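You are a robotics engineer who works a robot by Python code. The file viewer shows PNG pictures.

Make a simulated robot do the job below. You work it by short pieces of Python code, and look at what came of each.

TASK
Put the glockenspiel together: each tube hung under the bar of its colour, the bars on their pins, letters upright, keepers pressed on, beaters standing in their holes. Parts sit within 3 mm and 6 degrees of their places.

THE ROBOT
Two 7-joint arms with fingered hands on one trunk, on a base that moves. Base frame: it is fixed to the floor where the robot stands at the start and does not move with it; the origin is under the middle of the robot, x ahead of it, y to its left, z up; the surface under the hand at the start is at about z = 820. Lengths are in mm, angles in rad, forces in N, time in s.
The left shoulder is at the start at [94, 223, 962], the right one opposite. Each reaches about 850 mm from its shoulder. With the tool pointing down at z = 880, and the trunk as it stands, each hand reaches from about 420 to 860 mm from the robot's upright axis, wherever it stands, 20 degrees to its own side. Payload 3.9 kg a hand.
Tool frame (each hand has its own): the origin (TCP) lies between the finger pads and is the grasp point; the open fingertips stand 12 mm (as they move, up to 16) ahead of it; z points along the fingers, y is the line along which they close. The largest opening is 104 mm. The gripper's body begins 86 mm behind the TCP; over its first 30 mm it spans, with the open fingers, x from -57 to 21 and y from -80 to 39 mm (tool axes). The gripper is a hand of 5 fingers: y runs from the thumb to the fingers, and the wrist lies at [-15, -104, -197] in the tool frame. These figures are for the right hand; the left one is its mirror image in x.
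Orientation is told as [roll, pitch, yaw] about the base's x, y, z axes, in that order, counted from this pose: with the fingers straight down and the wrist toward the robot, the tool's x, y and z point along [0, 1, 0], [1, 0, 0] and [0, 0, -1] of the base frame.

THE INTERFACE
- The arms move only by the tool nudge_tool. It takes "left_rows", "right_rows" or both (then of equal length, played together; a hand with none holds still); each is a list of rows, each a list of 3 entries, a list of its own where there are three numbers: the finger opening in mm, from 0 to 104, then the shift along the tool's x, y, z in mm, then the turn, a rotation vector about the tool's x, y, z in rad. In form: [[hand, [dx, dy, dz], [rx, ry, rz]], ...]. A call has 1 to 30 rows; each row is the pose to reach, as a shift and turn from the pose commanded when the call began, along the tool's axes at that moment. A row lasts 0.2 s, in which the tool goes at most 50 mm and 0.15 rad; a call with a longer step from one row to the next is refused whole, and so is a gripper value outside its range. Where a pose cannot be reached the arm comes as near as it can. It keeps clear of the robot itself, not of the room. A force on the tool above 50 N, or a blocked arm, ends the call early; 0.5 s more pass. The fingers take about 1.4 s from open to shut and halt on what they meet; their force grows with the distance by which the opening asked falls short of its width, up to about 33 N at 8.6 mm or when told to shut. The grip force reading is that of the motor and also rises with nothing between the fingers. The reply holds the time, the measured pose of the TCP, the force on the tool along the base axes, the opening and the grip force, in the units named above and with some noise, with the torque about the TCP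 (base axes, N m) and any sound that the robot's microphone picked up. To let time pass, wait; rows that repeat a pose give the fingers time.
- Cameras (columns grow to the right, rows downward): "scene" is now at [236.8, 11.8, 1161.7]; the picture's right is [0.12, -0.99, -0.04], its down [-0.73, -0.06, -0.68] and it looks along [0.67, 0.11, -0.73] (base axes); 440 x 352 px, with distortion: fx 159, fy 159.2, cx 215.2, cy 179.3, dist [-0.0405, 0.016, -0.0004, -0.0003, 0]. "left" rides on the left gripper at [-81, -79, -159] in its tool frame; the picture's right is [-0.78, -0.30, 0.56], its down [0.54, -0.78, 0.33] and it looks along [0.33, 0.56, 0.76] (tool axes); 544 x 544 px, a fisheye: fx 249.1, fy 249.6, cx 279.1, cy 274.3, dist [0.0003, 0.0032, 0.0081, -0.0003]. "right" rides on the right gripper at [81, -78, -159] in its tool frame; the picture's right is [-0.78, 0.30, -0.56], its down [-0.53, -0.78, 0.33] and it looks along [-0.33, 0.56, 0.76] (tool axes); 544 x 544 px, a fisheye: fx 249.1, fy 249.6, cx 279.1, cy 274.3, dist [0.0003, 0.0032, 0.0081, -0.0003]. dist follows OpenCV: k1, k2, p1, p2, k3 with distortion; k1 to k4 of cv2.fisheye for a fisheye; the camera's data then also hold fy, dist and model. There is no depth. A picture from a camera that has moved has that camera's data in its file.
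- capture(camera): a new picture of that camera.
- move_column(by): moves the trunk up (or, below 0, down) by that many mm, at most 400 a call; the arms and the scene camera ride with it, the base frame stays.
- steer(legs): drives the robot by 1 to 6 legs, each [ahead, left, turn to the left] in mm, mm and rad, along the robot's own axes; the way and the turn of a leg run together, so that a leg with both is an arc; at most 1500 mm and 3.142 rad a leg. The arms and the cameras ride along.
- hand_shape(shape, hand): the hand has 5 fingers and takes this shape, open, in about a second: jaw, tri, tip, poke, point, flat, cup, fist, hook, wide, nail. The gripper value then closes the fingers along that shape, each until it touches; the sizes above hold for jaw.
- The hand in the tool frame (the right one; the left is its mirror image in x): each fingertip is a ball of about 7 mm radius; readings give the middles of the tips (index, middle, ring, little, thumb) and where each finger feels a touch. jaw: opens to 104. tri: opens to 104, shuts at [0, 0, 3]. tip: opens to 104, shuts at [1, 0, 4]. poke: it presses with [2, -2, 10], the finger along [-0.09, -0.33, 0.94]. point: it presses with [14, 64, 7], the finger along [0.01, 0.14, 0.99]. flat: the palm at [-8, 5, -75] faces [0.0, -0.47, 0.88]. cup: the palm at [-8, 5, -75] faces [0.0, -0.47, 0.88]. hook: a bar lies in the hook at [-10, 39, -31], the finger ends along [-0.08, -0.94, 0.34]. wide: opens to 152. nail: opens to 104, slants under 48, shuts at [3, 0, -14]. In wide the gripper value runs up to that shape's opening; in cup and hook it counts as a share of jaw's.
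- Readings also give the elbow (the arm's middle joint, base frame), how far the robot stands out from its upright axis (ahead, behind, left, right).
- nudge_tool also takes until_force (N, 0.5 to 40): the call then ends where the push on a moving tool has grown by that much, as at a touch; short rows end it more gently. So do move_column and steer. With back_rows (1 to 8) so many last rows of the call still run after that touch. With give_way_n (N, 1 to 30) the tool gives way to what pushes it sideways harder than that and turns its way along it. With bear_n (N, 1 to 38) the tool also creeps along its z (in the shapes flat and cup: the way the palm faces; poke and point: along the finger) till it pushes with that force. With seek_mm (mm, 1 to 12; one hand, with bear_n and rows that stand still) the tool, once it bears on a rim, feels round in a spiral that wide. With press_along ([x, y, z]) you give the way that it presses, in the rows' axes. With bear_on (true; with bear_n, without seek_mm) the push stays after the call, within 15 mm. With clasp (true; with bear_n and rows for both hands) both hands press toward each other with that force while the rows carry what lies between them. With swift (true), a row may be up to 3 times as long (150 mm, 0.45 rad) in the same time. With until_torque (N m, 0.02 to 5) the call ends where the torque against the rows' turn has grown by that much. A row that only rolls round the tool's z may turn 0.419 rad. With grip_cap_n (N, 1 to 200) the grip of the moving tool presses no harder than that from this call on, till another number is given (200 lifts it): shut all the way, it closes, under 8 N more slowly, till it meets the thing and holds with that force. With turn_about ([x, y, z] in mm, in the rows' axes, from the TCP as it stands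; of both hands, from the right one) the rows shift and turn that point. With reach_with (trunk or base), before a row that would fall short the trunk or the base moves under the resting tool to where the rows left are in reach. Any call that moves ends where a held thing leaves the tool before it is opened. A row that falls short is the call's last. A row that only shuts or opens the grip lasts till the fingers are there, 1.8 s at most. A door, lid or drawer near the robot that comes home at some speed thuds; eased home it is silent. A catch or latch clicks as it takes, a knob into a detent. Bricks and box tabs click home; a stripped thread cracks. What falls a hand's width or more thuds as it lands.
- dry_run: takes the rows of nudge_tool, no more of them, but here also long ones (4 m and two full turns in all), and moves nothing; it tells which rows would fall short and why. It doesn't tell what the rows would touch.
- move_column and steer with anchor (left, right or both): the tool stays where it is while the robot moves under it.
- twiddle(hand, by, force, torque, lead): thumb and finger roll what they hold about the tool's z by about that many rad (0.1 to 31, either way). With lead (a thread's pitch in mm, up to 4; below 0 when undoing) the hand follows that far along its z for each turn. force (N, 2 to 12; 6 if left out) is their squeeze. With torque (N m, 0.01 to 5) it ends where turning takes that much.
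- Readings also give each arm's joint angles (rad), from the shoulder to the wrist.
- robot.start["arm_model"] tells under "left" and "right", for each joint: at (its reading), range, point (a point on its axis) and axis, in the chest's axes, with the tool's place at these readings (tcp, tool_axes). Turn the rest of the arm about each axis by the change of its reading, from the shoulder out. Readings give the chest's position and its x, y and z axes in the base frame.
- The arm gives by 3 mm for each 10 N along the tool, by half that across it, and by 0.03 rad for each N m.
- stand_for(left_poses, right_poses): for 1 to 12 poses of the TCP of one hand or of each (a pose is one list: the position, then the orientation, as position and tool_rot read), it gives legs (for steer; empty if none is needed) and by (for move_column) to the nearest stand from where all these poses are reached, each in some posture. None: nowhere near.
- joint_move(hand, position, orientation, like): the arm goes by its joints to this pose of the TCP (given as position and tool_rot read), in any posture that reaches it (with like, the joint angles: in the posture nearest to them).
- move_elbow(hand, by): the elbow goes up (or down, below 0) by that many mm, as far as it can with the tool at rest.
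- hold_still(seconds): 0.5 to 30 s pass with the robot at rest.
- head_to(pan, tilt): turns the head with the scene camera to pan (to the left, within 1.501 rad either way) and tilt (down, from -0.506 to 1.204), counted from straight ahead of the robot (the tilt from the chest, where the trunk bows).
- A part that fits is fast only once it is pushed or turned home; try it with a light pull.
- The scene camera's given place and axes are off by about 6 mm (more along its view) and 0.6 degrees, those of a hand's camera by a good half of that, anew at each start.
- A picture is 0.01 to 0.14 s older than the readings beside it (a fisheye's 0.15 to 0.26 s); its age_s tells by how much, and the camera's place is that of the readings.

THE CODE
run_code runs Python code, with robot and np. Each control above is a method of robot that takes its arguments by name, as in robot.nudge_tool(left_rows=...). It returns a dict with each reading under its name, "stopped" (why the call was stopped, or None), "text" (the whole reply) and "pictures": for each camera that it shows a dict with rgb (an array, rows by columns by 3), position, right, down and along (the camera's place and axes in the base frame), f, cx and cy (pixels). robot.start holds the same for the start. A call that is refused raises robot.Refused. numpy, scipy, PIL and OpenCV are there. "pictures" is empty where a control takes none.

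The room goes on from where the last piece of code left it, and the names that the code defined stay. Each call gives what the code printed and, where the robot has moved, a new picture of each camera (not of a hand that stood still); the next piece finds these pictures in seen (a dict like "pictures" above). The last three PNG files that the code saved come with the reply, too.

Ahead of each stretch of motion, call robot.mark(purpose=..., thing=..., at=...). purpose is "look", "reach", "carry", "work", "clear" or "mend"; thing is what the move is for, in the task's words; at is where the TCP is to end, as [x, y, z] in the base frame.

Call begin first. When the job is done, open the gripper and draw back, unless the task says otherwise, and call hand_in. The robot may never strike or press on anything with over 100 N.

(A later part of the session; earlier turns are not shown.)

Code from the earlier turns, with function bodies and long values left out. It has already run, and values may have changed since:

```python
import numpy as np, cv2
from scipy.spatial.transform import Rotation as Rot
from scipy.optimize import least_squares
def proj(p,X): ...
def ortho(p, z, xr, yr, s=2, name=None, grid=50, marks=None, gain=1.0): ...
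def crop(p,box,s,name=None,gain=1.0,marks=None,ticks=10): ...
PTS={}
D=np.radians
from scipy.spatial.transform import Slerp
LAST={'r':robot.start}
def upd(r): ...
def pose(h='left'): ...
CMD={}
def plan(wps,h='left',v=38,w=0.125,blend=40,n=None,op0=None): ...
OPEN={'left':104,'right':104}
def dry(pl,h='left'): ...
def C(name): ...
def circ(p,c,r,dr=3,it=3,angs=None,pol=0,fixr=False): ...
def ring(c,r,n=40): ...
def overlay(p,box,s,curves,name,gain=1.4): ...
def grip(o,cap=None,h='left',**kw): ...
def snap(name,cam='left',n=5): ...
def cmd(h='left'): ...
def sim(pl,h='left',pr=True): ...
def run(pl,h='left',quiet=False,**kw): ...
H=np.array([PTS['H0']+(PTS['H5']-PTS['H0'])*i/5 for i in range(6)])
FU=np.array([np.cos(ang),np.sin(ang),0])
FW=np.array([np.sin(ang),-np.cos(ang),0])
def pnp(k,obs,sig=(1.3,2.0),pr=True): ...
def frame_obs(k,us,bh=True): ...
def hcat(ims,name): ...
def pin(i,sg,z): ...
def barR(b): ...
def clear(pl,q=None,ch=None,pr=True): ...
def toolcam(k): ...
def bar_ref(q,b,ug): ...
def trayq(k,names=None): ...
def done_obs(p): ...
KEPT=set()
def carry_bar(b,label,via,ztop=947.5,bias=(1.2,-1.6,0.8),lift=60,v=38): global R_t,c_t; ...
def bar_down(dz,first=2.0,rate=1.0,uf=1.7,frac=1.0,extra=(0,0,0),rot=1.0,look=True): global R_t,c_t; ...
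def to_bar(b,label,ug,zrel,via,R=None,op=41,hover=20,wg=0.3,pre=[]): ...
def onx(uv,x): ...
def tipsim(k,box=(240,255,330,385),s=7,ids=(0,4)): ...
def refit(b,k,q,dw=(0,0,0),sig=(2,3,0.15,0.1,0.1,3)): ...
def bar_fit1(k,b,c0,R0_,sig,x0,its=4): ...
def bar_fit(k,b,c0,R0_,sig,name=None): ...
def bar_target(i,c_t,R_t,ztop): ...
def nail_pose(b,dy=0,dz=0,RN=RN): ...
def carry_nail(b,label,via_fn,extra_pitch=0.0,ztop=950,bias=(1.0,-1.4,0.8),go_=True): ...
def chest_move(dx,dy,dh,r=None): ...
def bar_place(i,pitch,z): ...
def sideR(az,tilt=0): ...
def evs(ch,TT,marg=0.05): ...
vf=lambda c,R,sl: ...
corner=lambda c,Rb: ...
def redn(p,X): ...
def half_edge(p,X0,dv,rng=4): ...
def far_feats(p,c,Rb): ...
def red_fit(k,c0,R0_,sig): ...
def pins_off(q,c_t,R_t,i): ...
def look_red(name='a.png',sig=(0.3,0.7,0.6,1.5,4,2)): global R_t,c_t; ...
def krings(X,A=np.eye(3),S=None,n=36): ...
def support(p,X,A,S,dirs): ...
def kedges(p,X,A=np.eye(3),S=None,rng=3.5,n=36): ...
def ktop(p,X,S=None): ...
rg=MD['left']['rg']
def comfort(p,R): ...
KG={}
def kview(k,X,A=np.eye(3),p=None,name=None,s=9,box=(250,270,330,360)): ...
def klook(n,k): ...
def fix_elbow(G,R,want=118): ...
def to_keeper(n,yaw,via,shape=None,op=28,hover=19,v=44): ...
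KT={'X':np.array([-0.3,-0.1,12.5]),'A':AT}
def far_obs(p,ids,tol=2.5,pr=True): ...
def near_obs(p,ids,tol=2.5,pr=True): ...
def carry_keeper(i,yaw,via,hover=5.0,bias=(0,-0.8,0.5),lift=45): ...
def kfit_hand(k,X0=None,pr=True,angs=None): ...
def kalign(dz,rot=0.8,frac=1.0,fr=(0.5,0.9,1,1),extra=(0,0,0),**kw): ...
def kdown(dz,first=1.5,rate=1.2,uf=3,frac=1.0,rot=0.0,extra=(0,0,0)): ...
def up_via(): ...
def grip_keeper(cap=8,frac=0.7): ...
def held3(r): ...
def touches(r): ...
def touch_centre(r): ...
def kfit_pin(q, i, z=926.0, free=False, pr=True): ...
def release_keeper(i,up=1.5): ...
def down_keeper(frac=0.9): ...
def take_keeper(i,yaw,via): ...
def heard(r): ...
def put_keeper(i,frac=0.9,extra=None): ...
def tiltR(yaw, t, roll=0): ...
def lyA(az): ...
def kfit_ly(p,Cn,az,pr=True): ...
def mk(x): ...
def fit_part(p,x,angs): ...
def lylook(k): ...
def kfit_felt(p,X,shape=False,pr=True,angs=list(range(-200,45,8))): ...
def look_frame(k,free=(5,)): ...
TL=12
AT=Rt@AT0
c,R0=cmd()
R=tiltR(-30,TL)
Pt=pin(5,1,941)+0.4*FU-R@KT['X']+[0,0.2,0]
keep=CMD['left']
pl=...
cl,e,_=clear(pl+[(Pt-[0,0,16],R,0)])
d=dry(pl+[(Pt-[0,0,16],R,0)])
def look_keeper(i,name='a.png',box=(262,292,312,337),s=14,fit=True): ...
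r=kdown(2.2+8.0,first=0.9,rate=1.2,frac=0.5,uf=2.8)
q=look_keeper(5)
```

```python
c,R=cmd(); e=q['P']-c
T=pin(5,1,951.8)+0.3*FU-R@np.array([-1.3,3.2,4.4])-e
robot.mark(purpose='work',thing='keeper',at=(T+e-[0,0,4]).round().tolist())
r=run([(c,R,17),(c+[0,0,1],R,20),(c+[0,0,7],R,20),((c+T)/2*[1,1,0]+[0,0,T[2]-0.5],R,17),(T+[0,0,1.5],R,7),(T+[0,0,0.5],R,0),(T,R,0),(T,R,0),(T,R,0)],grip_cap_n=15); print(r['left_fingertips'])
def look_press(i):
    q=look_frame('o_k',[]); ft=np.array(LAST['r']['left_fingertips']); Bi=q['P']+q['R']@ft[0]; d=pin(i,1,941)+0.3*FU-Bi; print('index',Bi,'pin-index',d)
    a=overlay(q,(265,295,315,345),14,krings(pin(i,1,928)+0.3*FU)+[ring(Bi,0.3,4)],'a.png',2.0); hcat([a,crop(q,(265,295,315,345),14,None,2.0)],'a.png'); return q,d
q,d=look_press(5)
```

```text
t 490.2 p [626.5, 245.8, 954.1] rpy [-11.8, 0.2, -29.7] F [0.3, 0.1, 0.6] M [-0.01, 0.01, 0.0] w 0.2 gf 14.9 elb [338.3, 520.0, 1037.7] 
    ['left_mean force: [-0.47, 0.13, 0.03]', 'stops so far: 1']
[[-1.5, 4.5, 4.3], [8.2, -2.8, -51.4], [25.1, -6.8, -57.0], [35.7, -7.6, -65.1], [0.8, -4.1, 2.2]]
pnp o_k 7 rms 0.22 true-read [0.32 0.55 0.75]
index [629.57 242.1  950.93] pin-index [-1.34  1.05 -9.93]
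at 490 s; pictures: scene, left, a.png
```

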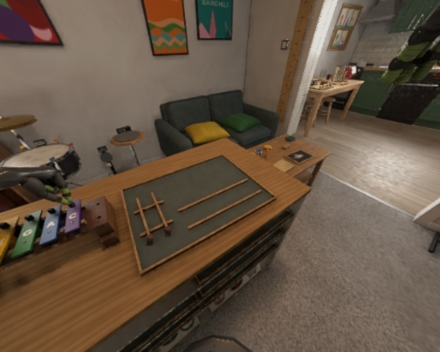

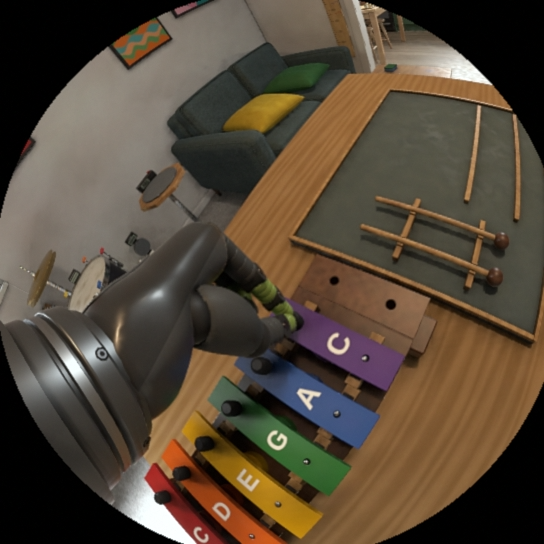

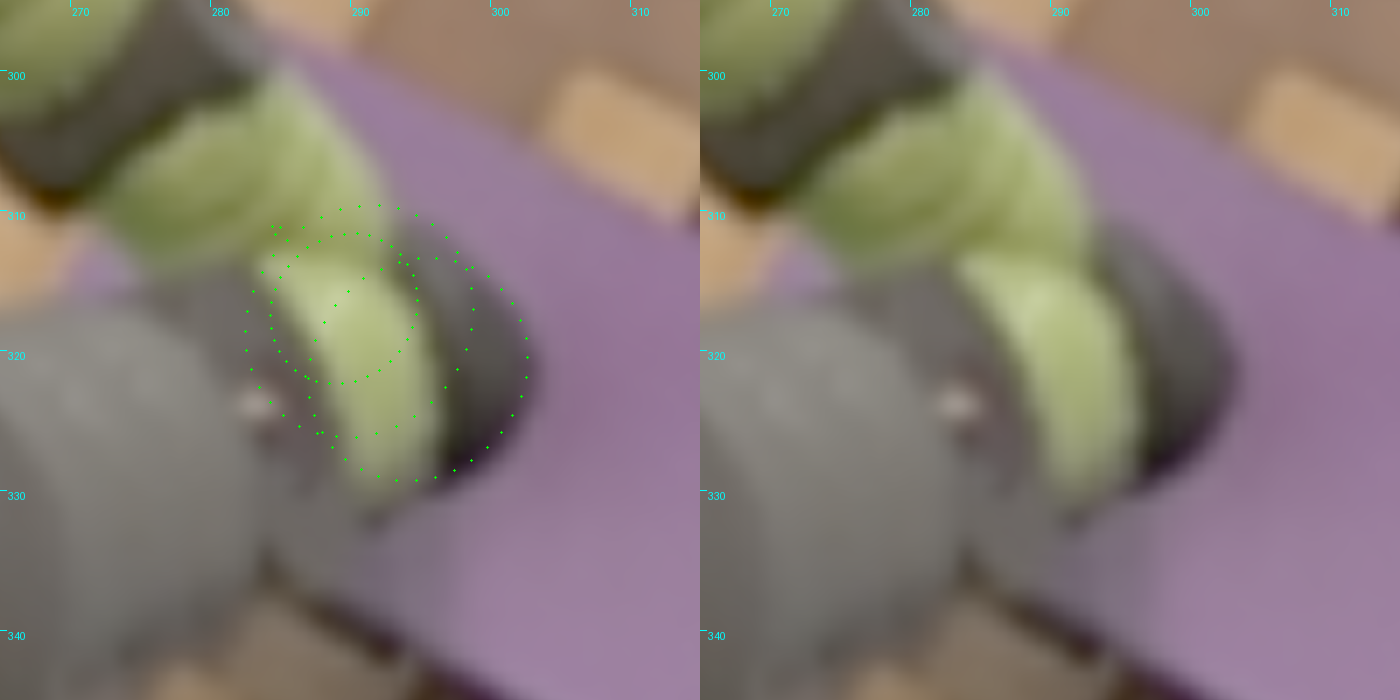

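```python
c,R=cmd(); d=np.array([-0.8,0.5,0])
r=run([(c+d-[0,0,z],R,0) for z in (0.8,2.2,3.8,5.3,6.8,8.1,9.3,10.3,11,11)],until_force=13); print(r['left_fingertips'],heard(r))
q,d=look_press(5)
```

```text
t 492.5 p [626.5, 245.8, 952.5] rpy [-11.9, -0.1, -29.8] F [-0.4, -0.6, 1.4] M [0.0, 0.03, 0.0] w 0.2 gf 14.9 elb [335.3, 518.9, 1042.9] STOP: stopped in row 9 (left hand): the force on the tool changed by as much as was asked; the commanded pose now li
    ['heard: snap', 'stops so far: 1']
[[-1.5, 4.5, 4.3], [8.5, -2.4, -58.6], [24.6, -4.0, -65.5], [37.4, -6.7, -70.3], [1.0, -4.6, 2.9]] ['heard: snap']
pnp o_k 6 rms 0.23 true-read [0.31 1.03 0.12]
index [629.57 242.56 948.73] pin-index [-1.33  0.59 -7.73]
at 493 s; pictures: scene, a.png
```

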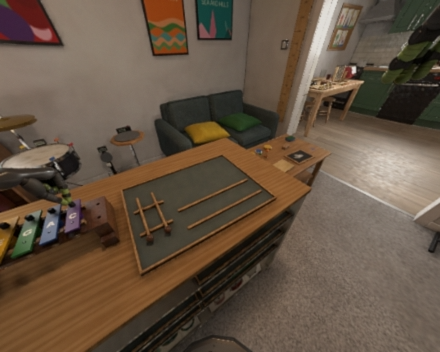

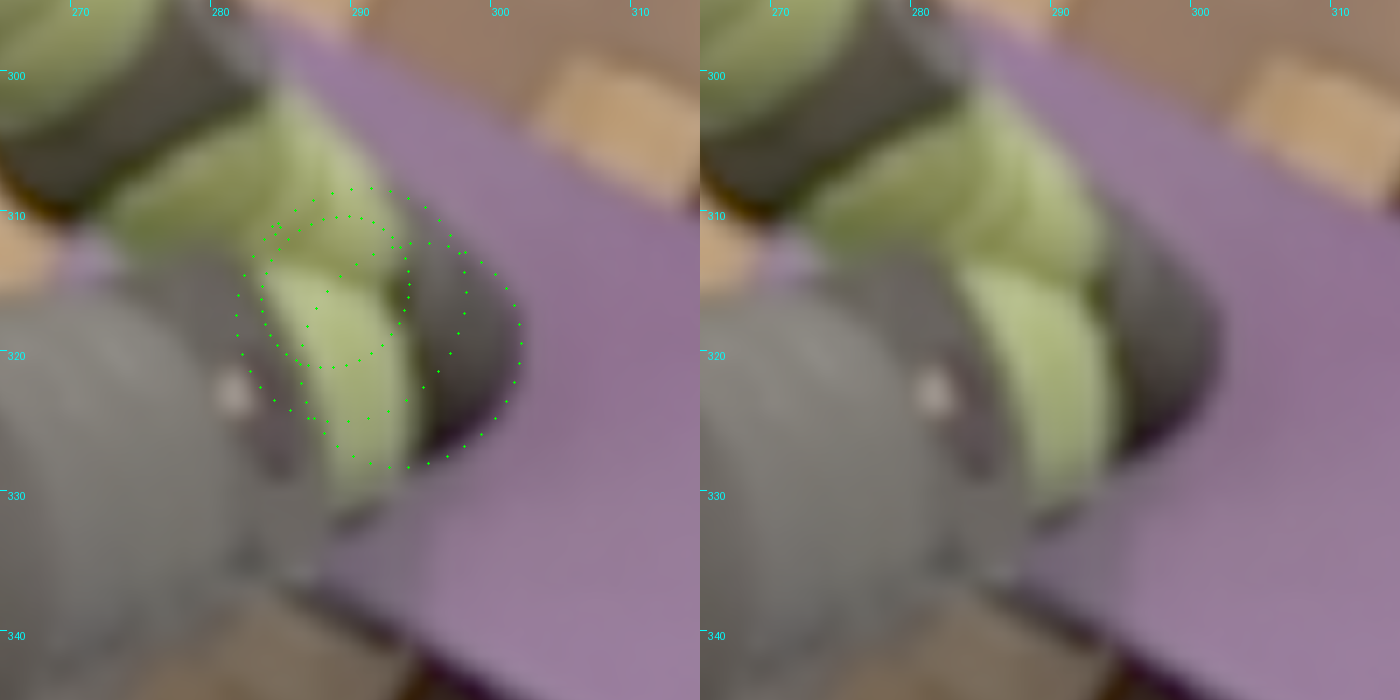

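```python
KEPT.add(5); snap('pre_b',n=16); p=C('pre_b'); q=pnp('pre_b',near_obs(q,range(6),1.6,False)+frame_obs('pre_b',[]))
cur=[ring(PTS['head'+s],11,24) for s in 'LR']+[np.linspace(PTS['head'+s],PTS['tail'+s],20) for s in 'LR']
overlay(q,(345,180,530,305),7,cur,'a.png',1.6)
ortho(q,904.7,(540,670),(150,225),s=9,name='b.png',gain=1.8,grid=10,marks=[PTS['bh1'],PTS['bh2']])
for n in ('bh1','bh2'): print(n,circ(q,PTS[n],4.5,dr=2.5,pol=1))
ortho(q,847,(460,700),(-20,130),s=5,name='c.png',gain=1.6,grid=20)
```

```text
pnp pre_b 6 rms 0.22 true-read [0.31 1.03 0.12]
bh1 (array([632.26, 188.32, 904.75]), np.float64(4.436516251941682), np.float64(0.22394873841325813))
bh2 (array([573.  , 180.13, 904.75]), np.float64(4.7300953400789245), np.float64(0.15405544701033413))
at 493 s; pictures: a.png, b.png, c.png
```

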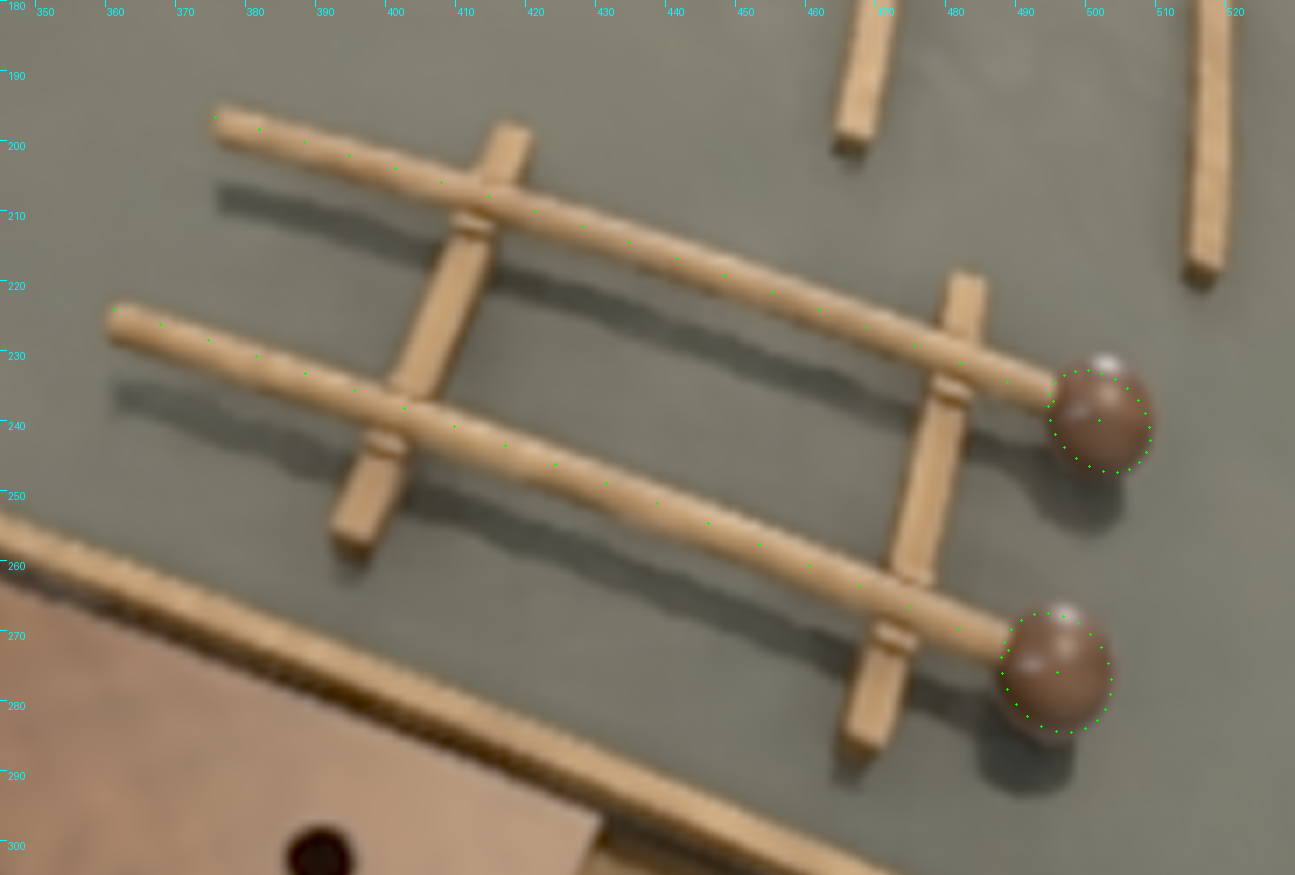

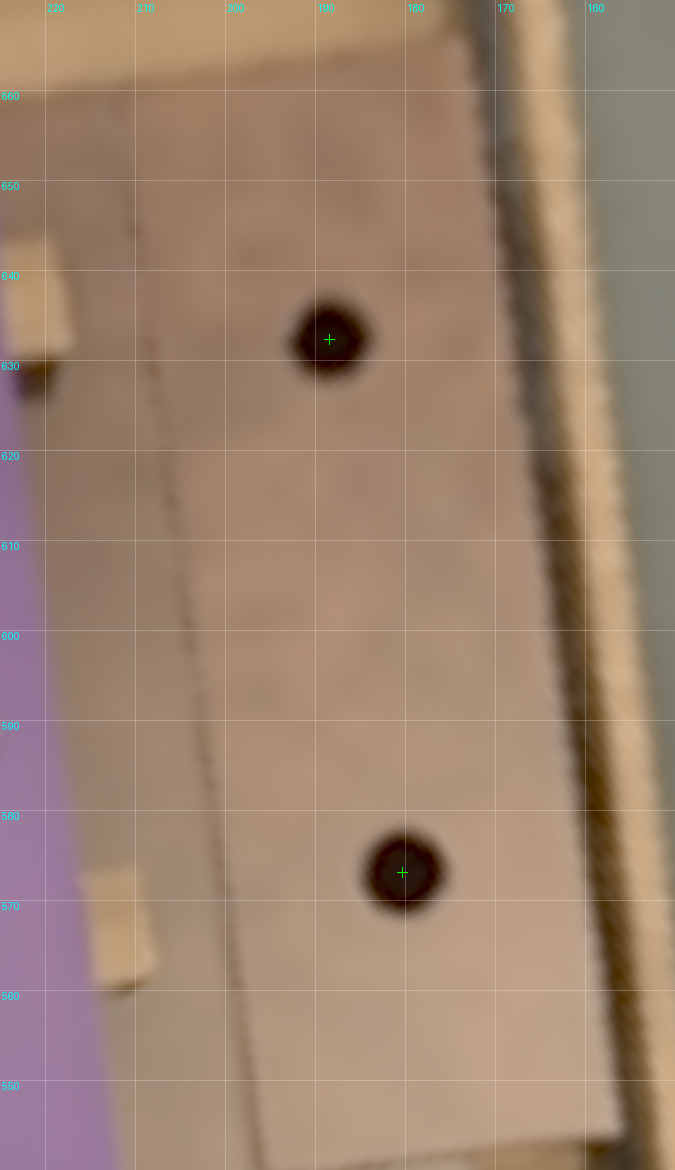

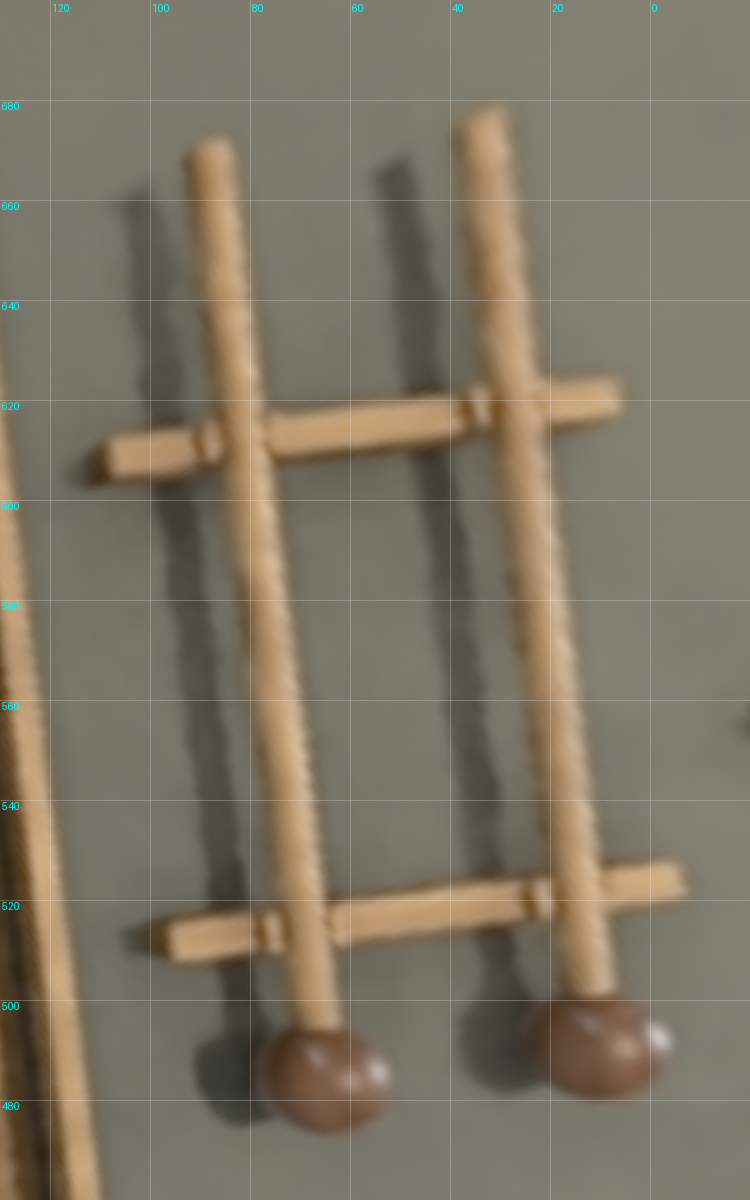

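```python
UB=np.array([0.9927,0.1205,0]); TB=18; SD=np.array([np.cos(D(TB)),0,np.sin(D(TB))]); S0=np.array([0.3,-0.5,3.0]); LH=66.0; LT=188.8-LH
for s in 'LR': PTS['head'+s][2]=845.8
HANDS=[((-8,12,4),7),((8,12,4),7),((0,-11,3),9),((-8,28,-18),9),((8,28,-18),9),((-8,38,-42),10),((8,38,-42),10),((-8,29,-85),13),((9,29,-85),13),((26,29,-85),13),((45,26,-85),13),((40,-5,-62),9),((46,25,-55),11),((27,28,-48),11),((0,-26,-22),11),((-4,-40,-50),14),((-4,-50,-90),20),((18,-20,-110),40),((15,-65,-150),42),((15,-104,-197),55),((-85,-85,-170),25)]
STAND=[]
def obsd(X):
    d=X-H[0]; u=d@FU; w=d@FW; ds={}
    ds['bars']=np.linalg.norm([max(abs(u)-90,0),max(-45-w,0,w-253),max(X[2]-926,0)])
    ds['keep']=min(np.linalg.norm([*(X-pin(i,1,941))[:2],max(X[2]-941,0)])-7 for i in range(6))
    ds['blk']=np.linalg.norm([max(abs(u)-64,0),max(-45-w,0,w-309),max(X[2]-904.7,0)])
    ds['tray']=X[2]-839
    for b in STAND: ds['beater']=min(np.linalg.norm([*(X-b)[:2],max(X[2]-b[2],0)])-4,np.linalg.norm(X-b)-11)
    return ds
def hclear(pl,held=False,skip=()):
    o=sim(pl,pr=False); worst={}
    for j,((p,R,op),(q_,e,a,ps)) in enumerate(zip(pl,o)):
        pts=[(p+R@np.array(x,float),r,'h%d'%i) for i,(x,r) in enumerate(HANDS)]+[(ps[5]+(ps[3]-ps[5])*t,52 if t<0.85 else 75,'arm%.1f'%t) for t in np.arange(0.1,1.01,0.1)]
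        if held: pts+=[(p+R@(S0+SD*LT),4,'tail'),(p+R@(S0-SD*LH),11,'head')]
        for X,r,n in pts:
            for k,v in obsd(X).items():
                kk=k+('*' if n in('tail','head') else '')
                if kk not in worst or v-r<worst[kk][0]: worst[kk]=(round(v-r),n,j)
    print(worst,'margin %.2f'%min(min((x[0]-rg[:,0]).min(),(rg[:,1]-x[0]).min()) for x in o),'ikerr %.1f'%max(x[1]+300*x[2] for x in o),'max dq %.2f'%np.abs(np.diff([x[0] for x in o],axis=0)).max()); return o
RP=tiltR(-83.1,-TB); print((RP@SD).round(3))
def pickG(s): return PTS['head'+s]+UB*LH-RP@S0
def holeG(n,R,gap): return PTS[n]+[0,0,gap]-R@(S0+SD*LT)
RF=sideR(-88,TB); print((RF@SD).round(3),holeG('bh1',RF,0))
def mid(Ra,Rb,f): return Slerp([0,1],Rot.from_matrix([Ra,Rb]))(f).as_matrix()
keep=CMD.get('left'); CMD['left']=(pose()[0],cmd()[1]); c,R0=cmd(); G=pickG('L')
pl1=plan([(c+[0,-3,24],R0,0),(np.array([570,110,972.]),mid(R0,RP,0.65),0),(G+[0,0,85],RP,0),(G,RP,0)],blend=25,v=44,w=0.135)
o=hclear(pl1); print(o[-1][0].round(2),o[-1][3][3].round())
CMD['left']=(G,RP); F=holeG('bh1',RF,6)
pl2=plan([(G+[0,0,30],RP,0),(G+[25,15,130],mid(RP,RF,0.35),0),(F+[-8,-30,22],mid(RP,RF,0.88),0),(F+[0,0,10],RF,0),(F,RF,0)],blend=25,v=40,w=0.125)
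o=hclear(pl1+pl2+[(F-[0,0,36],RF,0)],held=False); o=hclear(pl1[-1:]+pl2[2:],held=True); print(len(pl2),o[-1][0].round(2),o[-1][3][3].round())
print([tuple((p+R@(S0+SD*LT)).round().astype(int).tolist()) for p,R,o_ in pl2])
CMD['left']=(c,R0); dry(pl1+pl2+[(F-[0,0,36],RF,0)])
```

```text
[0.99 0.12 0.  ]
[-0.  0. -1.] [ 632.66  191.19 1028.77]
{'bars': (30, 'h1', 0), 'keep': (11, 'h1', 0), 'blk': (36, 'h15', 11), 'tray': (-4, 'h0', 11)} margin 0.22 ikerr 0.0 max dq 0.11
[ 1.73  1.43 -1.57  2.29  1.26 -0.9  -0.03] [ 423.  466. 1045.]
{'bars': (30, 'h1', 0), 'keep': (11, 'h1', 0), 'blk': (36, 'h15', 11), 'tray': (-4, 'h0', 11)} margin 0.22 ikerr 0.0 max dq 0.14
{'bars': (55, 'arm0.9', 0), 'keep': (56, 'h12', 17), 'blk': (36, 'h15', 0), 'tray': (-4, 'h0', 0), 'bars*': (32, 'tail', 17), 'keep*': (44, 'tail', 17), 'blk*': (2, 'tail', 17), 'tray*': (-4, 'head', 0)} margin 0.22 ikerr 0.0 max dq 0.23
19 [ 1.91  1.95 -1.56  2.06  2.04 -0.47  0.92] [ 274.  547. 1028.]
[(671, 88, 861), (672, 93, 879), (674, 103, 887), (675, 112, 894), (675, 120, 901), (673, 127, 908), (672, 134, 914), (669, 142, 915), (666, 149, 916), (663, 157, 915), (660, 163, 916), (656, 168, 918), (653, 172, 920), (649, 174, 924), (645, 176, 929), (641, 178, 931), (637, 183, 927), (633, 187, 921), (632, 188, 911)]
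dry: every row is in reach
left fingertips at the last pose, as now bent (base frame): [[636.0, 188.0, 998.0], [628.0, 251.0, 1008.0], [626.0, 263.0, 994.0], [623.0, 271.0, 984.0], [627.0, 190.0, 995.0]]
at 493 s; pictures: scene
```

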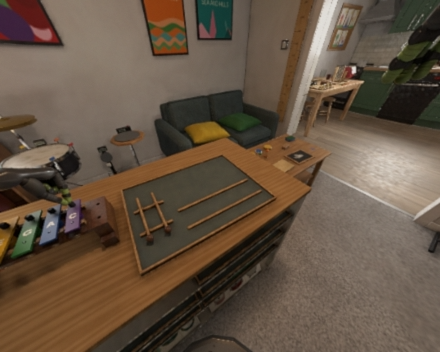

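```python
c,R0=cmd(); G=pickG('L')
pl=plan([(c+[0,-3,24],R0,0),(np.array([570,110,972.]),mid(R0,RP,0.7),0),(G+[0,-2,88],RP,0)],blend=25,v=44,w=0.135)
cl,e,_=clear(pl+[(G,RP,0)])
robot.mark(purpose='reach',thing='beater',at=G.round().tolist()); r=run(pl)
if not r['stopped']:
    fix_elbow(G,RP)
    r=upd(robot.hand_shape(shape='tri',hand='left')); OPEN['left']=104; c=cmd()[0]; t=G+[0,0,17]
    r=run([(c+(t-c)*f,RP,o) for f,o in [(0.08,86),(0.25,68),(0.48,50),(0.7,34),(0.88,24),(0.98,24),(1,24),(1,24),(1,24)]],until_force=3); print(r['left_fingertips'])
    snap('bt_h',n=10); p=C('bt_h'); p2=dict(p); p2['position']=p['position']+[0,0,0.8]; P,R=pose(); B=P+[0,0,0.8]+np.array(r['left_fingertips'])[[0,1,4]]@R.T; print(B,'read-cmd',P-cmd()[0])
    ortho(p2,845.8,(460,690),(30,125),s=5,name='b.png',gain=1.6,grid=10,marks=list(B)+[PTS['headL'],PTS['tailL']])
```

```text
elbow clearance (108, array([ 423.,  466., 1045.]), array([548.,  72., 849.])) min z 1044 ik err 0.0 end q [1.72, 1.43, -1.57, 2.29, 1.26, -0.9, -0.03] [ 423.  466. 1045.]
t 495.7 p [548.0, 71.9, 936.0] rpy [18.0, 0.1, -82.8] F [-0.9, -0.7, 0.8] M [-0.01, 0.01, -0.02] w 0.2 gf 15.0 elb [424.9, 459.6, 1059.9] 
    ['stops so far: 1']
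t 497.3 p [548.2, 70.4, 935.4] rpy [18.0, 0.0, -82.8] F [-0.4, -0.4, 0.0] M [-0.01, -0.08, 0.0] w 0.2 gf 15.4 elb [422.4, 456.4, 1075.3] 
    ['stops so far: 1']
clearance now 116
t 501.9 p [546.7, 73.6, 864.0] rpy [17.9, 0.1, -83.3] F [-0.6, -0.7, 0.4] M [0.0, 0.01, 0.01] w 22.8 gf 0.0 elb [418.2, 464.5, 1059.2] 
    ['left_mean force: [0.05, -0.68, -0.31]', 'stops so far: 1']
[[-7.7, 18.5, 3.6], [9.4, 18.9, 4.1], [25.5, -7.2, -54.3], [36.3, -8.0, -62.0], [-0.3, -19.3, 3.1]]
[[542.69  54.5  858.99]
 [559.06  56.03 863.76]
 [545.09  92.85 861.78]] read-cmd [-1.12  1.49 -1.56]
at 502 s; pictures: scene, left, b.png
```

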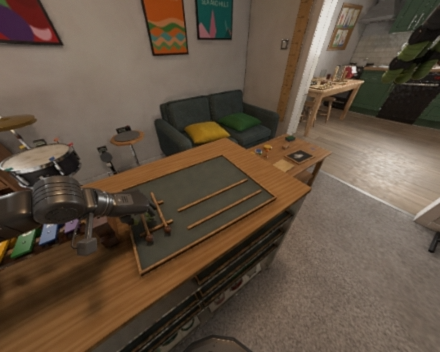

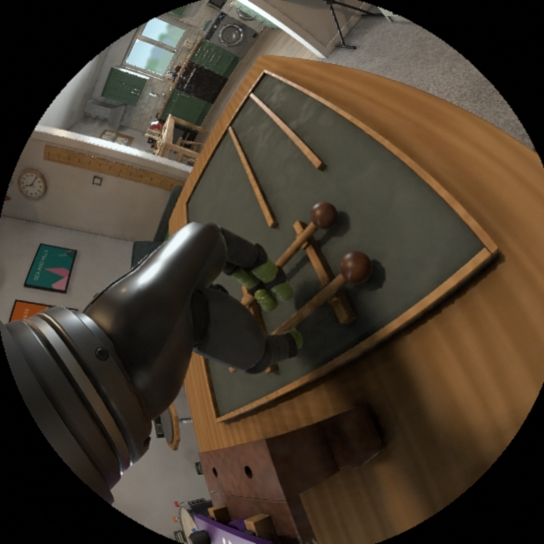

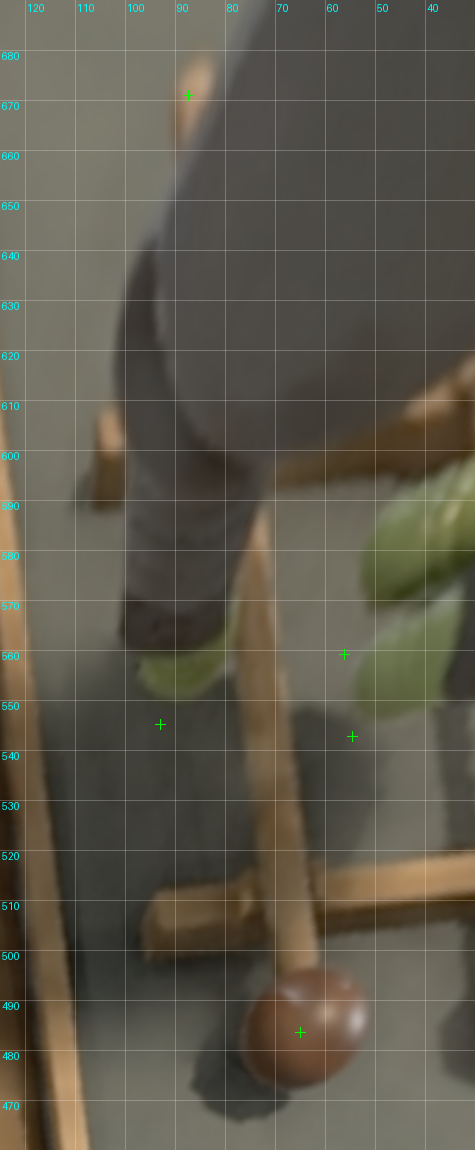

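```python
tc=toolcam('kg_k3'); cur=[]
for tb in (10,18,26):
    sd=np.array([np.cos(D(tb)),0,np.sin(D(tb))]); cur.append(np.array([S0+sd*l for l in np.arange(-66,123,6.0)])); cur.append(np.array([S0+sd*LT+4*np.array([-sd[2]*np.cos(a),np.sin(a),sd[0]*np.cos(a)]) for a in np.linspace(0,6.28,14)]))
overlay(tc,(180,310,300,400),10,cur,'a.png',2.0)
```

```text
at 502 s; pictures: a.png
```

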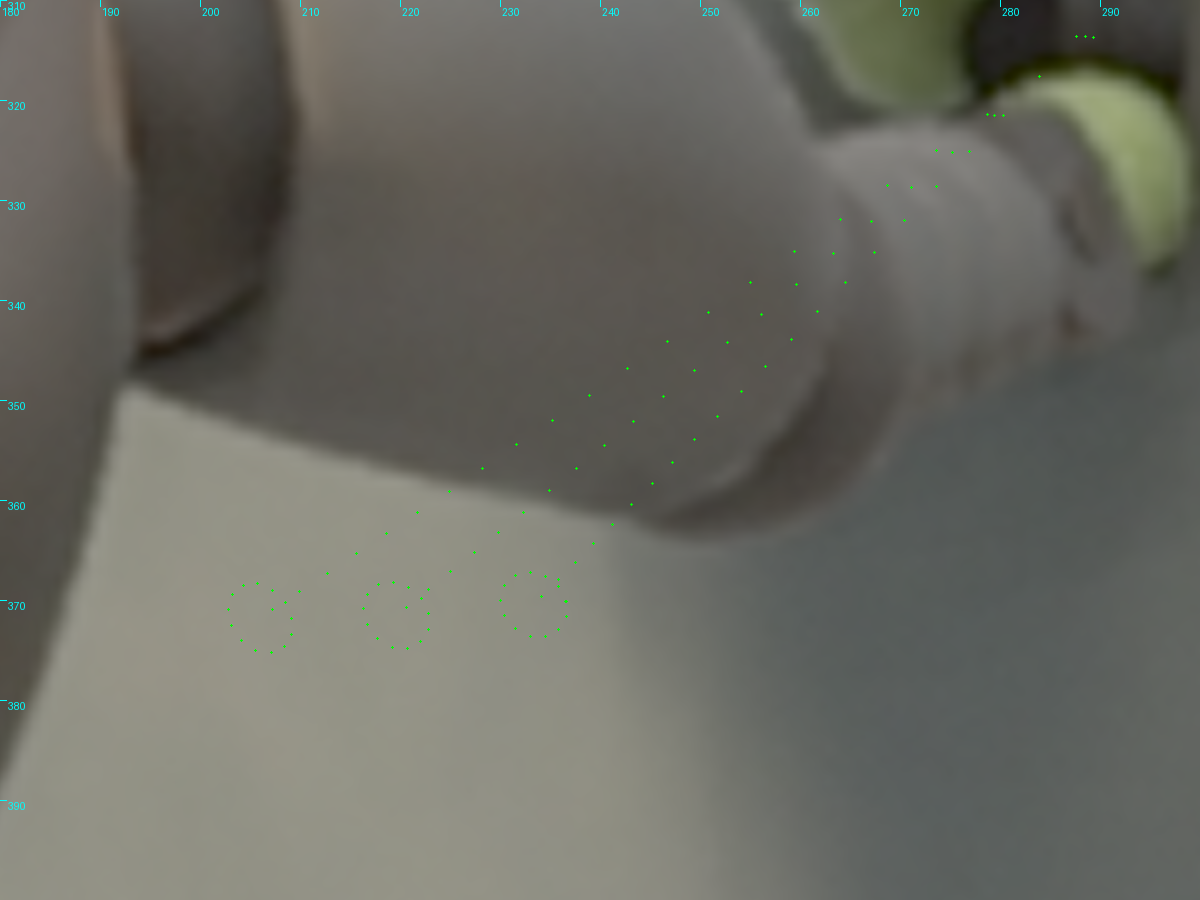

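```python
c,R=cmd(); d=np.array([0.8,-2.7,-16.0])
r=run([(c+d*[min(1,1.7*f),min(1,1.7*f),f],R,o) for f,o in ((0.22,24),(0.52,22),(0.8,20),(0.95,18),(1,18),(1,18),(1,18))],until_force=2.0,grip_cap_n=10); print(r['left_fingertips'])
def btsite(k,s,xr,yr):
    snap(k,n=10); p=C(k); p2=dict(p); p2['position']=p['position']+[0,0,0.8]; P,R=pose(); B=P+[0,0,0.8]+np.array(LAST['r']['left_fingertips'])[[0,1,4]]@R.T; print(B,'mid',(B[0]+B[1])/4+B[2]/2,'read-cmd',P-cmd()[0])
    ortho(p2,845.8,xr,yr,s=8,name='b.png',gain=1.8,grid=10,marks=list(B)+[PTS['head'+s]]); return p2
p2=btsite('bt_d','L',(465,585),(35,110))
```

```text
t 503.4 p [547.8, 69.9, 849.0] rpy [17.9, 0.1, -83.3] F [-0.7, -0.4, -0.1] M [0.01, 0.01, -0.03] w 19.0 gf 0.0 elb [423.4, 464.7, 1052.6] 
    ['left_mean force: [0.03, -0.42, -0.07]', 'stops so far: 1']
[[-8.6, 15.4, 4.0], [8.9, 16.5, 4.2], [25.5, -7.2, -54.3], [37.4, -8.2, -61.9], [0.2, -17.2, 2.9]]
[[542.7   53.8  843.34]
 [559.43  54.66 848.52]
 [546.85  87.11 847.12]] mid [548.96  70.67 846.52] read-cmd [-0.82  0.49 -0.56]
at 503 s; pictures: scene, left, b.png
```

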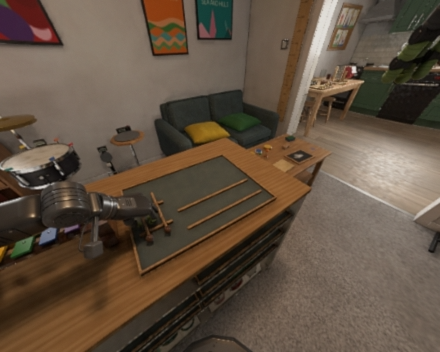

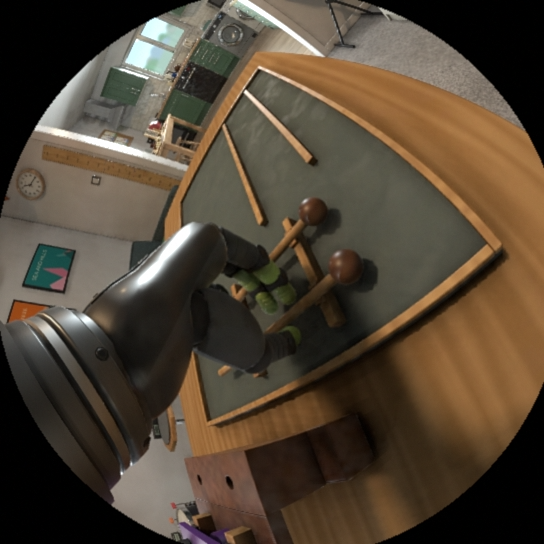

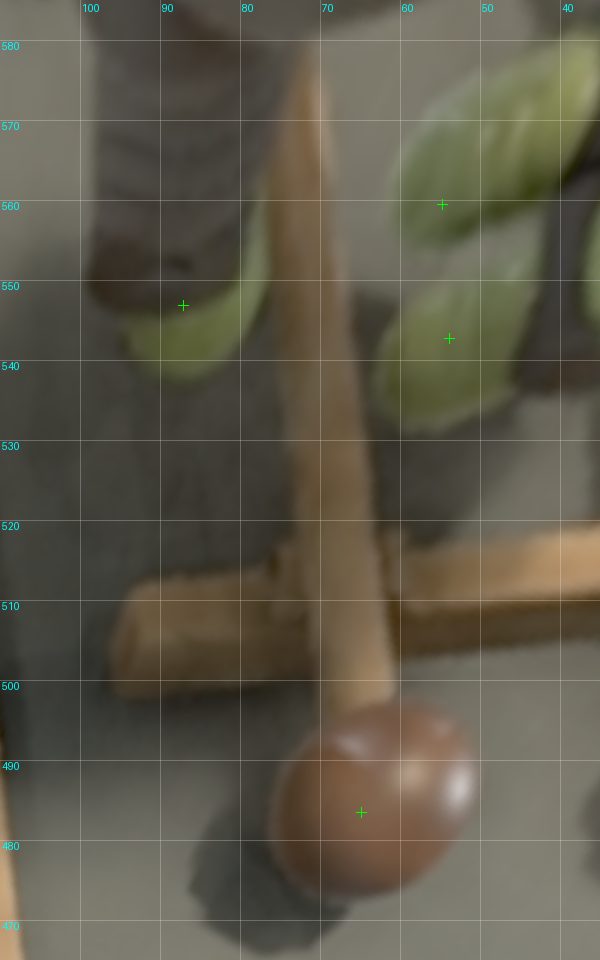

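```python
r=grip(0,10); print(r['left_fingertips'])
p2=btsite('bt_g','L',(465,585),(35,110)); P,R=pose()
print([ (P+[0,0,0.8]+R@np.array(t)).round(1) for t in r['left_touch'] if t is not None] if r.get('left_touch') else None)
crop(toolcam('bt_g'),(200,240,380,390),6,'a.png',2.0)
```

```text
t 505.0 p [547.9, 70.0, 849.2] rpy [18.0, 0.1, -83.4] F [0.7, -0.1, -1.0] M [-0.01, -0.04, -0.04] w 2.7 gf 9.9 elb [423.4, 464.7, 1052.6] 
    ['left_mean force: [0.19, -0.08, 0.1]', 'left_touch: [[-7.8, 1.2, 3.0], [8.7, 2.5, 5.4], -, -, [0.3, -5.5, 4.7]]', 'stops so far: 1']
[[-9.6, 6.6, 4.6], [10.1, 6.9, 2.9], [25.1, -7.0, -61.2], [36.4, -7.4, -66.9], [-0.4, -10.9, 2.1]]
[[541.    62.57 842.65]
 [559.13  64.36 850.35]
 [546.91  80.86 847.9 ]] mid [548.49  72.16 847.2 ] read-cmd [-0.72  0.59 -0.36]
[array([541.6,  68.1, 844.7]), array([558.1,  68.7, 847.5]), array([549. ,  75.7, 845.6])]
at 505 s; pictures: scene, left, b.png, a.png
```

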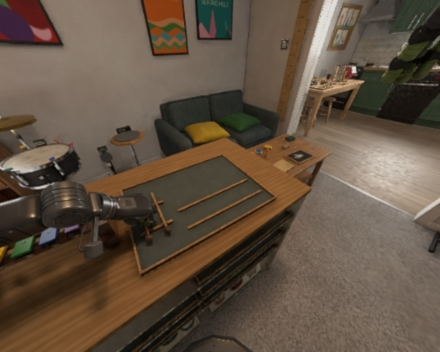

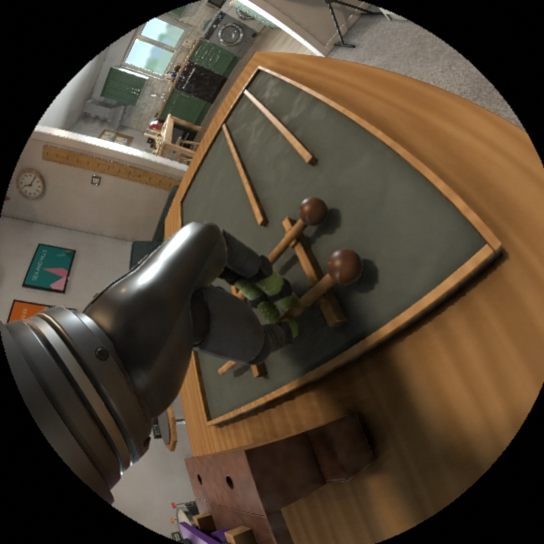

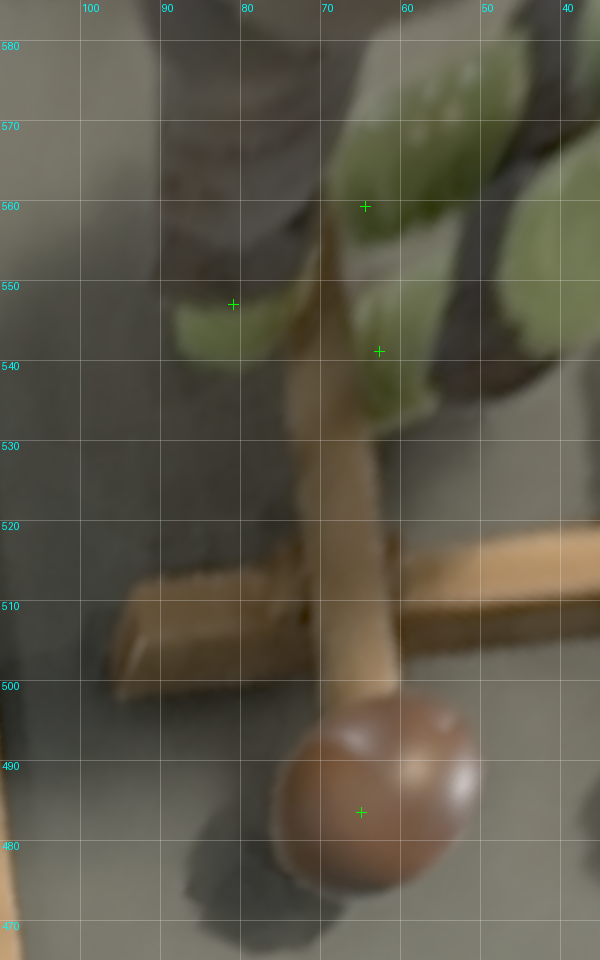

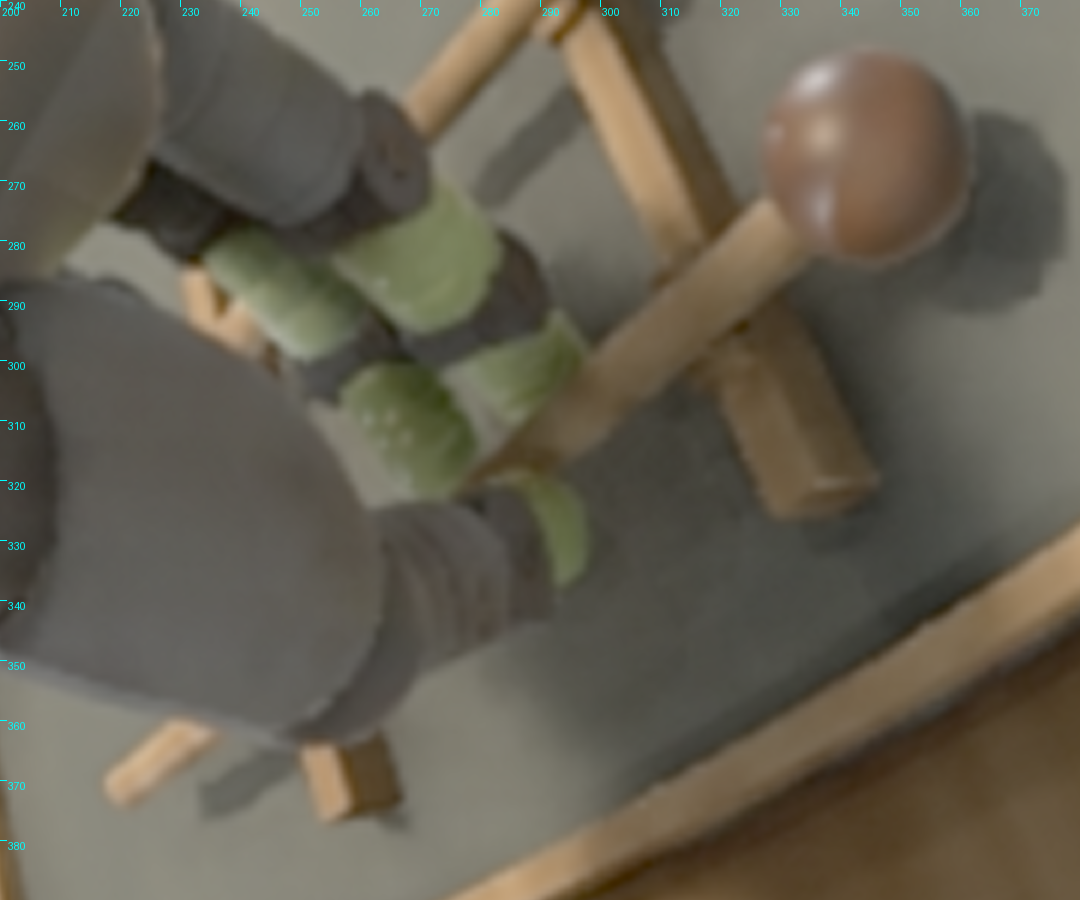

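```python
def basis(d):
    d=d/np.linalg.norm(d); a=np.cross(d,[0,1,0.]) if abs(d[1])<0.9 else np.cross(d,[1.,0,0]); a/=np.linalg.norm(a); return a,np.cross(d,a),d
BP=dict(rh=11.0,rs=3.9,L=188.8)
def bt_model(p,Hc,d,segs,B=BP):
    # silhouette points and outward normals (3D pairs) of head, stick sides and tail
    o=p['position']; v=Hc-o; dist=np.linalg.norm(v); a,b,v_=basis(v); rr=B['rh']*dist/np.sqrt(dist**2-B['rh']**2); pts=[]
    dp=d-v_*(d@v_); dp/=np.linalg.norm(dp); e2=np.cross(v_,dp)
    for t in np.linspace(D(40),D(320),30):
        n=np.cos(t)*dp+np.sin(t)*e2; pts.append((Hc+n*rr,n,0))
    for l in segs:
        X=Hc+d*l; n=np.cross(d,X-o); n/=np.linalg.norm(n)
        for s in (1,-1): pts.append((X+s*n*B['rs'],s*n,1))
    if B.get('tail',True):
        X=Hc+d*B['L']; w=X-o; n=np.cross(d,w); n/=np.linalg.norm(n); m=np.cross(n,d); m*=np.sign(m@w)*-np.sign(d@w)
        for t in (-0.8,-0.4,0,0.4,0.8):
            k=np.cos(t)*m+np.sin(t)*n; pts.append((X+k*B['rs']*0.92,k,2))
    return np.array([x[0] for x in pts]),np.array([x[1] for x in pts]),np.array([x[2] for x in pts])
def edge_at(img,uv,nv,rng):
    t=np.arange(-rng,rng+.01,0.1); P_=(uv+np.outer(t,nv)).astype(np.float32); s=cv2.remap(img,P_[None,:,0],P_[None,:,1],cv2.INTER_CUBIC)[0]
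    g=np.linalg.norm(np.gradient(s,axis=0),axis=1)*np.exp(-0.5*(t/(rng*1.2))**2); j=g.argmax(); return t[j],g[j]*(0<j<len(t)-1)
def bt_fit(p,Hc,d,segs=None,B=BP,pinch=None,free=False,pr=True,rngs=(3,2,1.3,1.3)):
    segs=segs if segs is not None else list(np.arange(14,48,3.))+list(np.arange(168,187,2.))
    img=cv2.GaussianBlur(np.sqrt(p['rgb'].astype(np.float32).clip(1))*12,(0,0),0.4); a,b,d0=basis(np.array(d,float)); x=np.r_[Hc,0,0,B['rh'],B['rs'],B['L']]
    def mk(x):
        dd=d0+a*x[3]/100+b*x[4]/100; return x[:3],dd/np.linalg.norm(dd),(dict(B,rh=x[5],rs=x[6],L=x[7]) if free else dict(B,rs=x[6]))
    x0=x.copy()
    for rng in rngs:
        Hc_,d_,B_=mk(x); X,N,K=bt_model(p,Hc_,d_,segs,B_); uv=proj(p,X); nv=proj(p,X+N*0.5)-uv
        if B.get('tail',True): nv[K==2]=(proj(p,X[K==2]+d_*0.5)-uv[K==2])*0.6+nv[K==2]*0.4
        nv/=np.linalg.norm(nv,axis=1)[:,None]; E=np.array([edge_at(img,u,n,rng) for u,n in zip(uv,nv)]); tgt=(uv*nv).sum(1)+E[:,0]; w=np.minimum(E[:,1]/1.0,1)
        def f(y):
            Hc_,d_,B_=mk(y); res=((proj(p,bt_model(p,Hc_,d_,segs,B_)[0])*nv).sum(1)-tgt)*w/0.25; ex=[(y[6]-x0[6])/1.0]
            if free: ex+=list((y[:3]-x0[:3])@np.array(free)[:,None]/0.01)+list(y[3:5]@np.array([[a@free],[b@free]])/0.01)
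            else: ex+=[y[5]-x0[5],y[7]-x0[7]]
            if pinch is not None: v=pinch[0]-Hc_; ex+=list((v-d_*(v@d_))/pinch[1])
            return np.r_[res,ex]
        s=least_squares(f,x,loss='soft_l1',f_scale=1.0); x=s.x
    Hc_,d_,B_=mk(x); T=Hc_+d_*B_['L']
    if pr: print('head',Hc_,'dir',d_.round(4).tolist(),'tail',T,{k:round(float(v),2) for k,v in B_.items()},'med %.2f'%(np.median(np.abs(s.fun[:len(w)]))*0.25))
    return Hc_,d_,B_
def bt_view(p,Hc,d,B=BP,name='a.png',box=(200,240,380,390),s=6,extra=[]):
    X,N,K=bt_model(p,Hc,d,np.arange(12,189,4.),B); return overlay(p,box,s,[X]+extra,name,2.0)
# calibrate the sizes while it still lay at a known height
p2g=dict(C('bt_g')); p2g['position']=p2g['position']+[0,0,0.8]
Hw,dw,Bc=bt_fit(p2g,np.array([484.,63.5,845.8]),UB,free=np.array([0,0,1.]).tolist()); bt_view(p2g,Hw,dw,Bc,'b.png')
P,R=pose(); P=P+[0,0,0.8]; BT=dict(H=R.T@(Hw-P),d=R.T@dw); print(BT)
CMD['left']=(pose()[0],cmd()[1]); c,R=cmd(); robot.mark(purpose='carry',thing='beater',at=holeG('bh1',RF,-25).round().tolist())
r=run([(c+[0,0,z],R,0) for z in (3,9,18,27,32,33,33)]); print(r['left_fingertips'])
snap('bt_l',n=10); tc=toolcam('bt_l'); Ht,dt,_=bt_fit(tc,BT['H'],BT['d'],B=Bc); bt_view(tc,Ht,dt,Bc)
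```

```text
head [485.06  63.98 845.8 ] dir [0.9944, 0.1052, -0.0] tail [672.24  83.78 845.8 ] {'rh': 11.29, 'rs': 4.02, 'L': 188.22} med 0.33
{'H': array([-61.33,  -1.27, -15.5 ]), 'd': array([0.95, 0.01, 0.31])}
t 506.5 p [548.8, 71.5, 880.5] rpy [18.0, 0.1, -83.4] F [-0.6, 0.1, 0.6] M [-0.01, 0.01, 0.04] w 1.6 gf 9.7 elb [422.1, 465.2, 1061.1] 
    ['left_touch: [[-7.2, 1.5, 2.3], [8.5, 1.7, 5.8], -, -, [0.3, -4.7, 3.5]]', 'stops so far: 1']
[[-9.1, 6.4, 4.1], [8.9, 7.6, 3.8], [25.4, -4.0, -65.9], [37.4, -5.7, -71.7], [-0.4, -10.9, 2.1]]
head [-57.93   5.56  -4.49] dir [0.9647, -0.0111, 0.2632] tail [123.65   3.48  45.05] {'rh': 11.29, 'rs': 3.79, 'L': 188.22} med 0.23
at 507 s; pictures: scene, left, b.png, a.png
```

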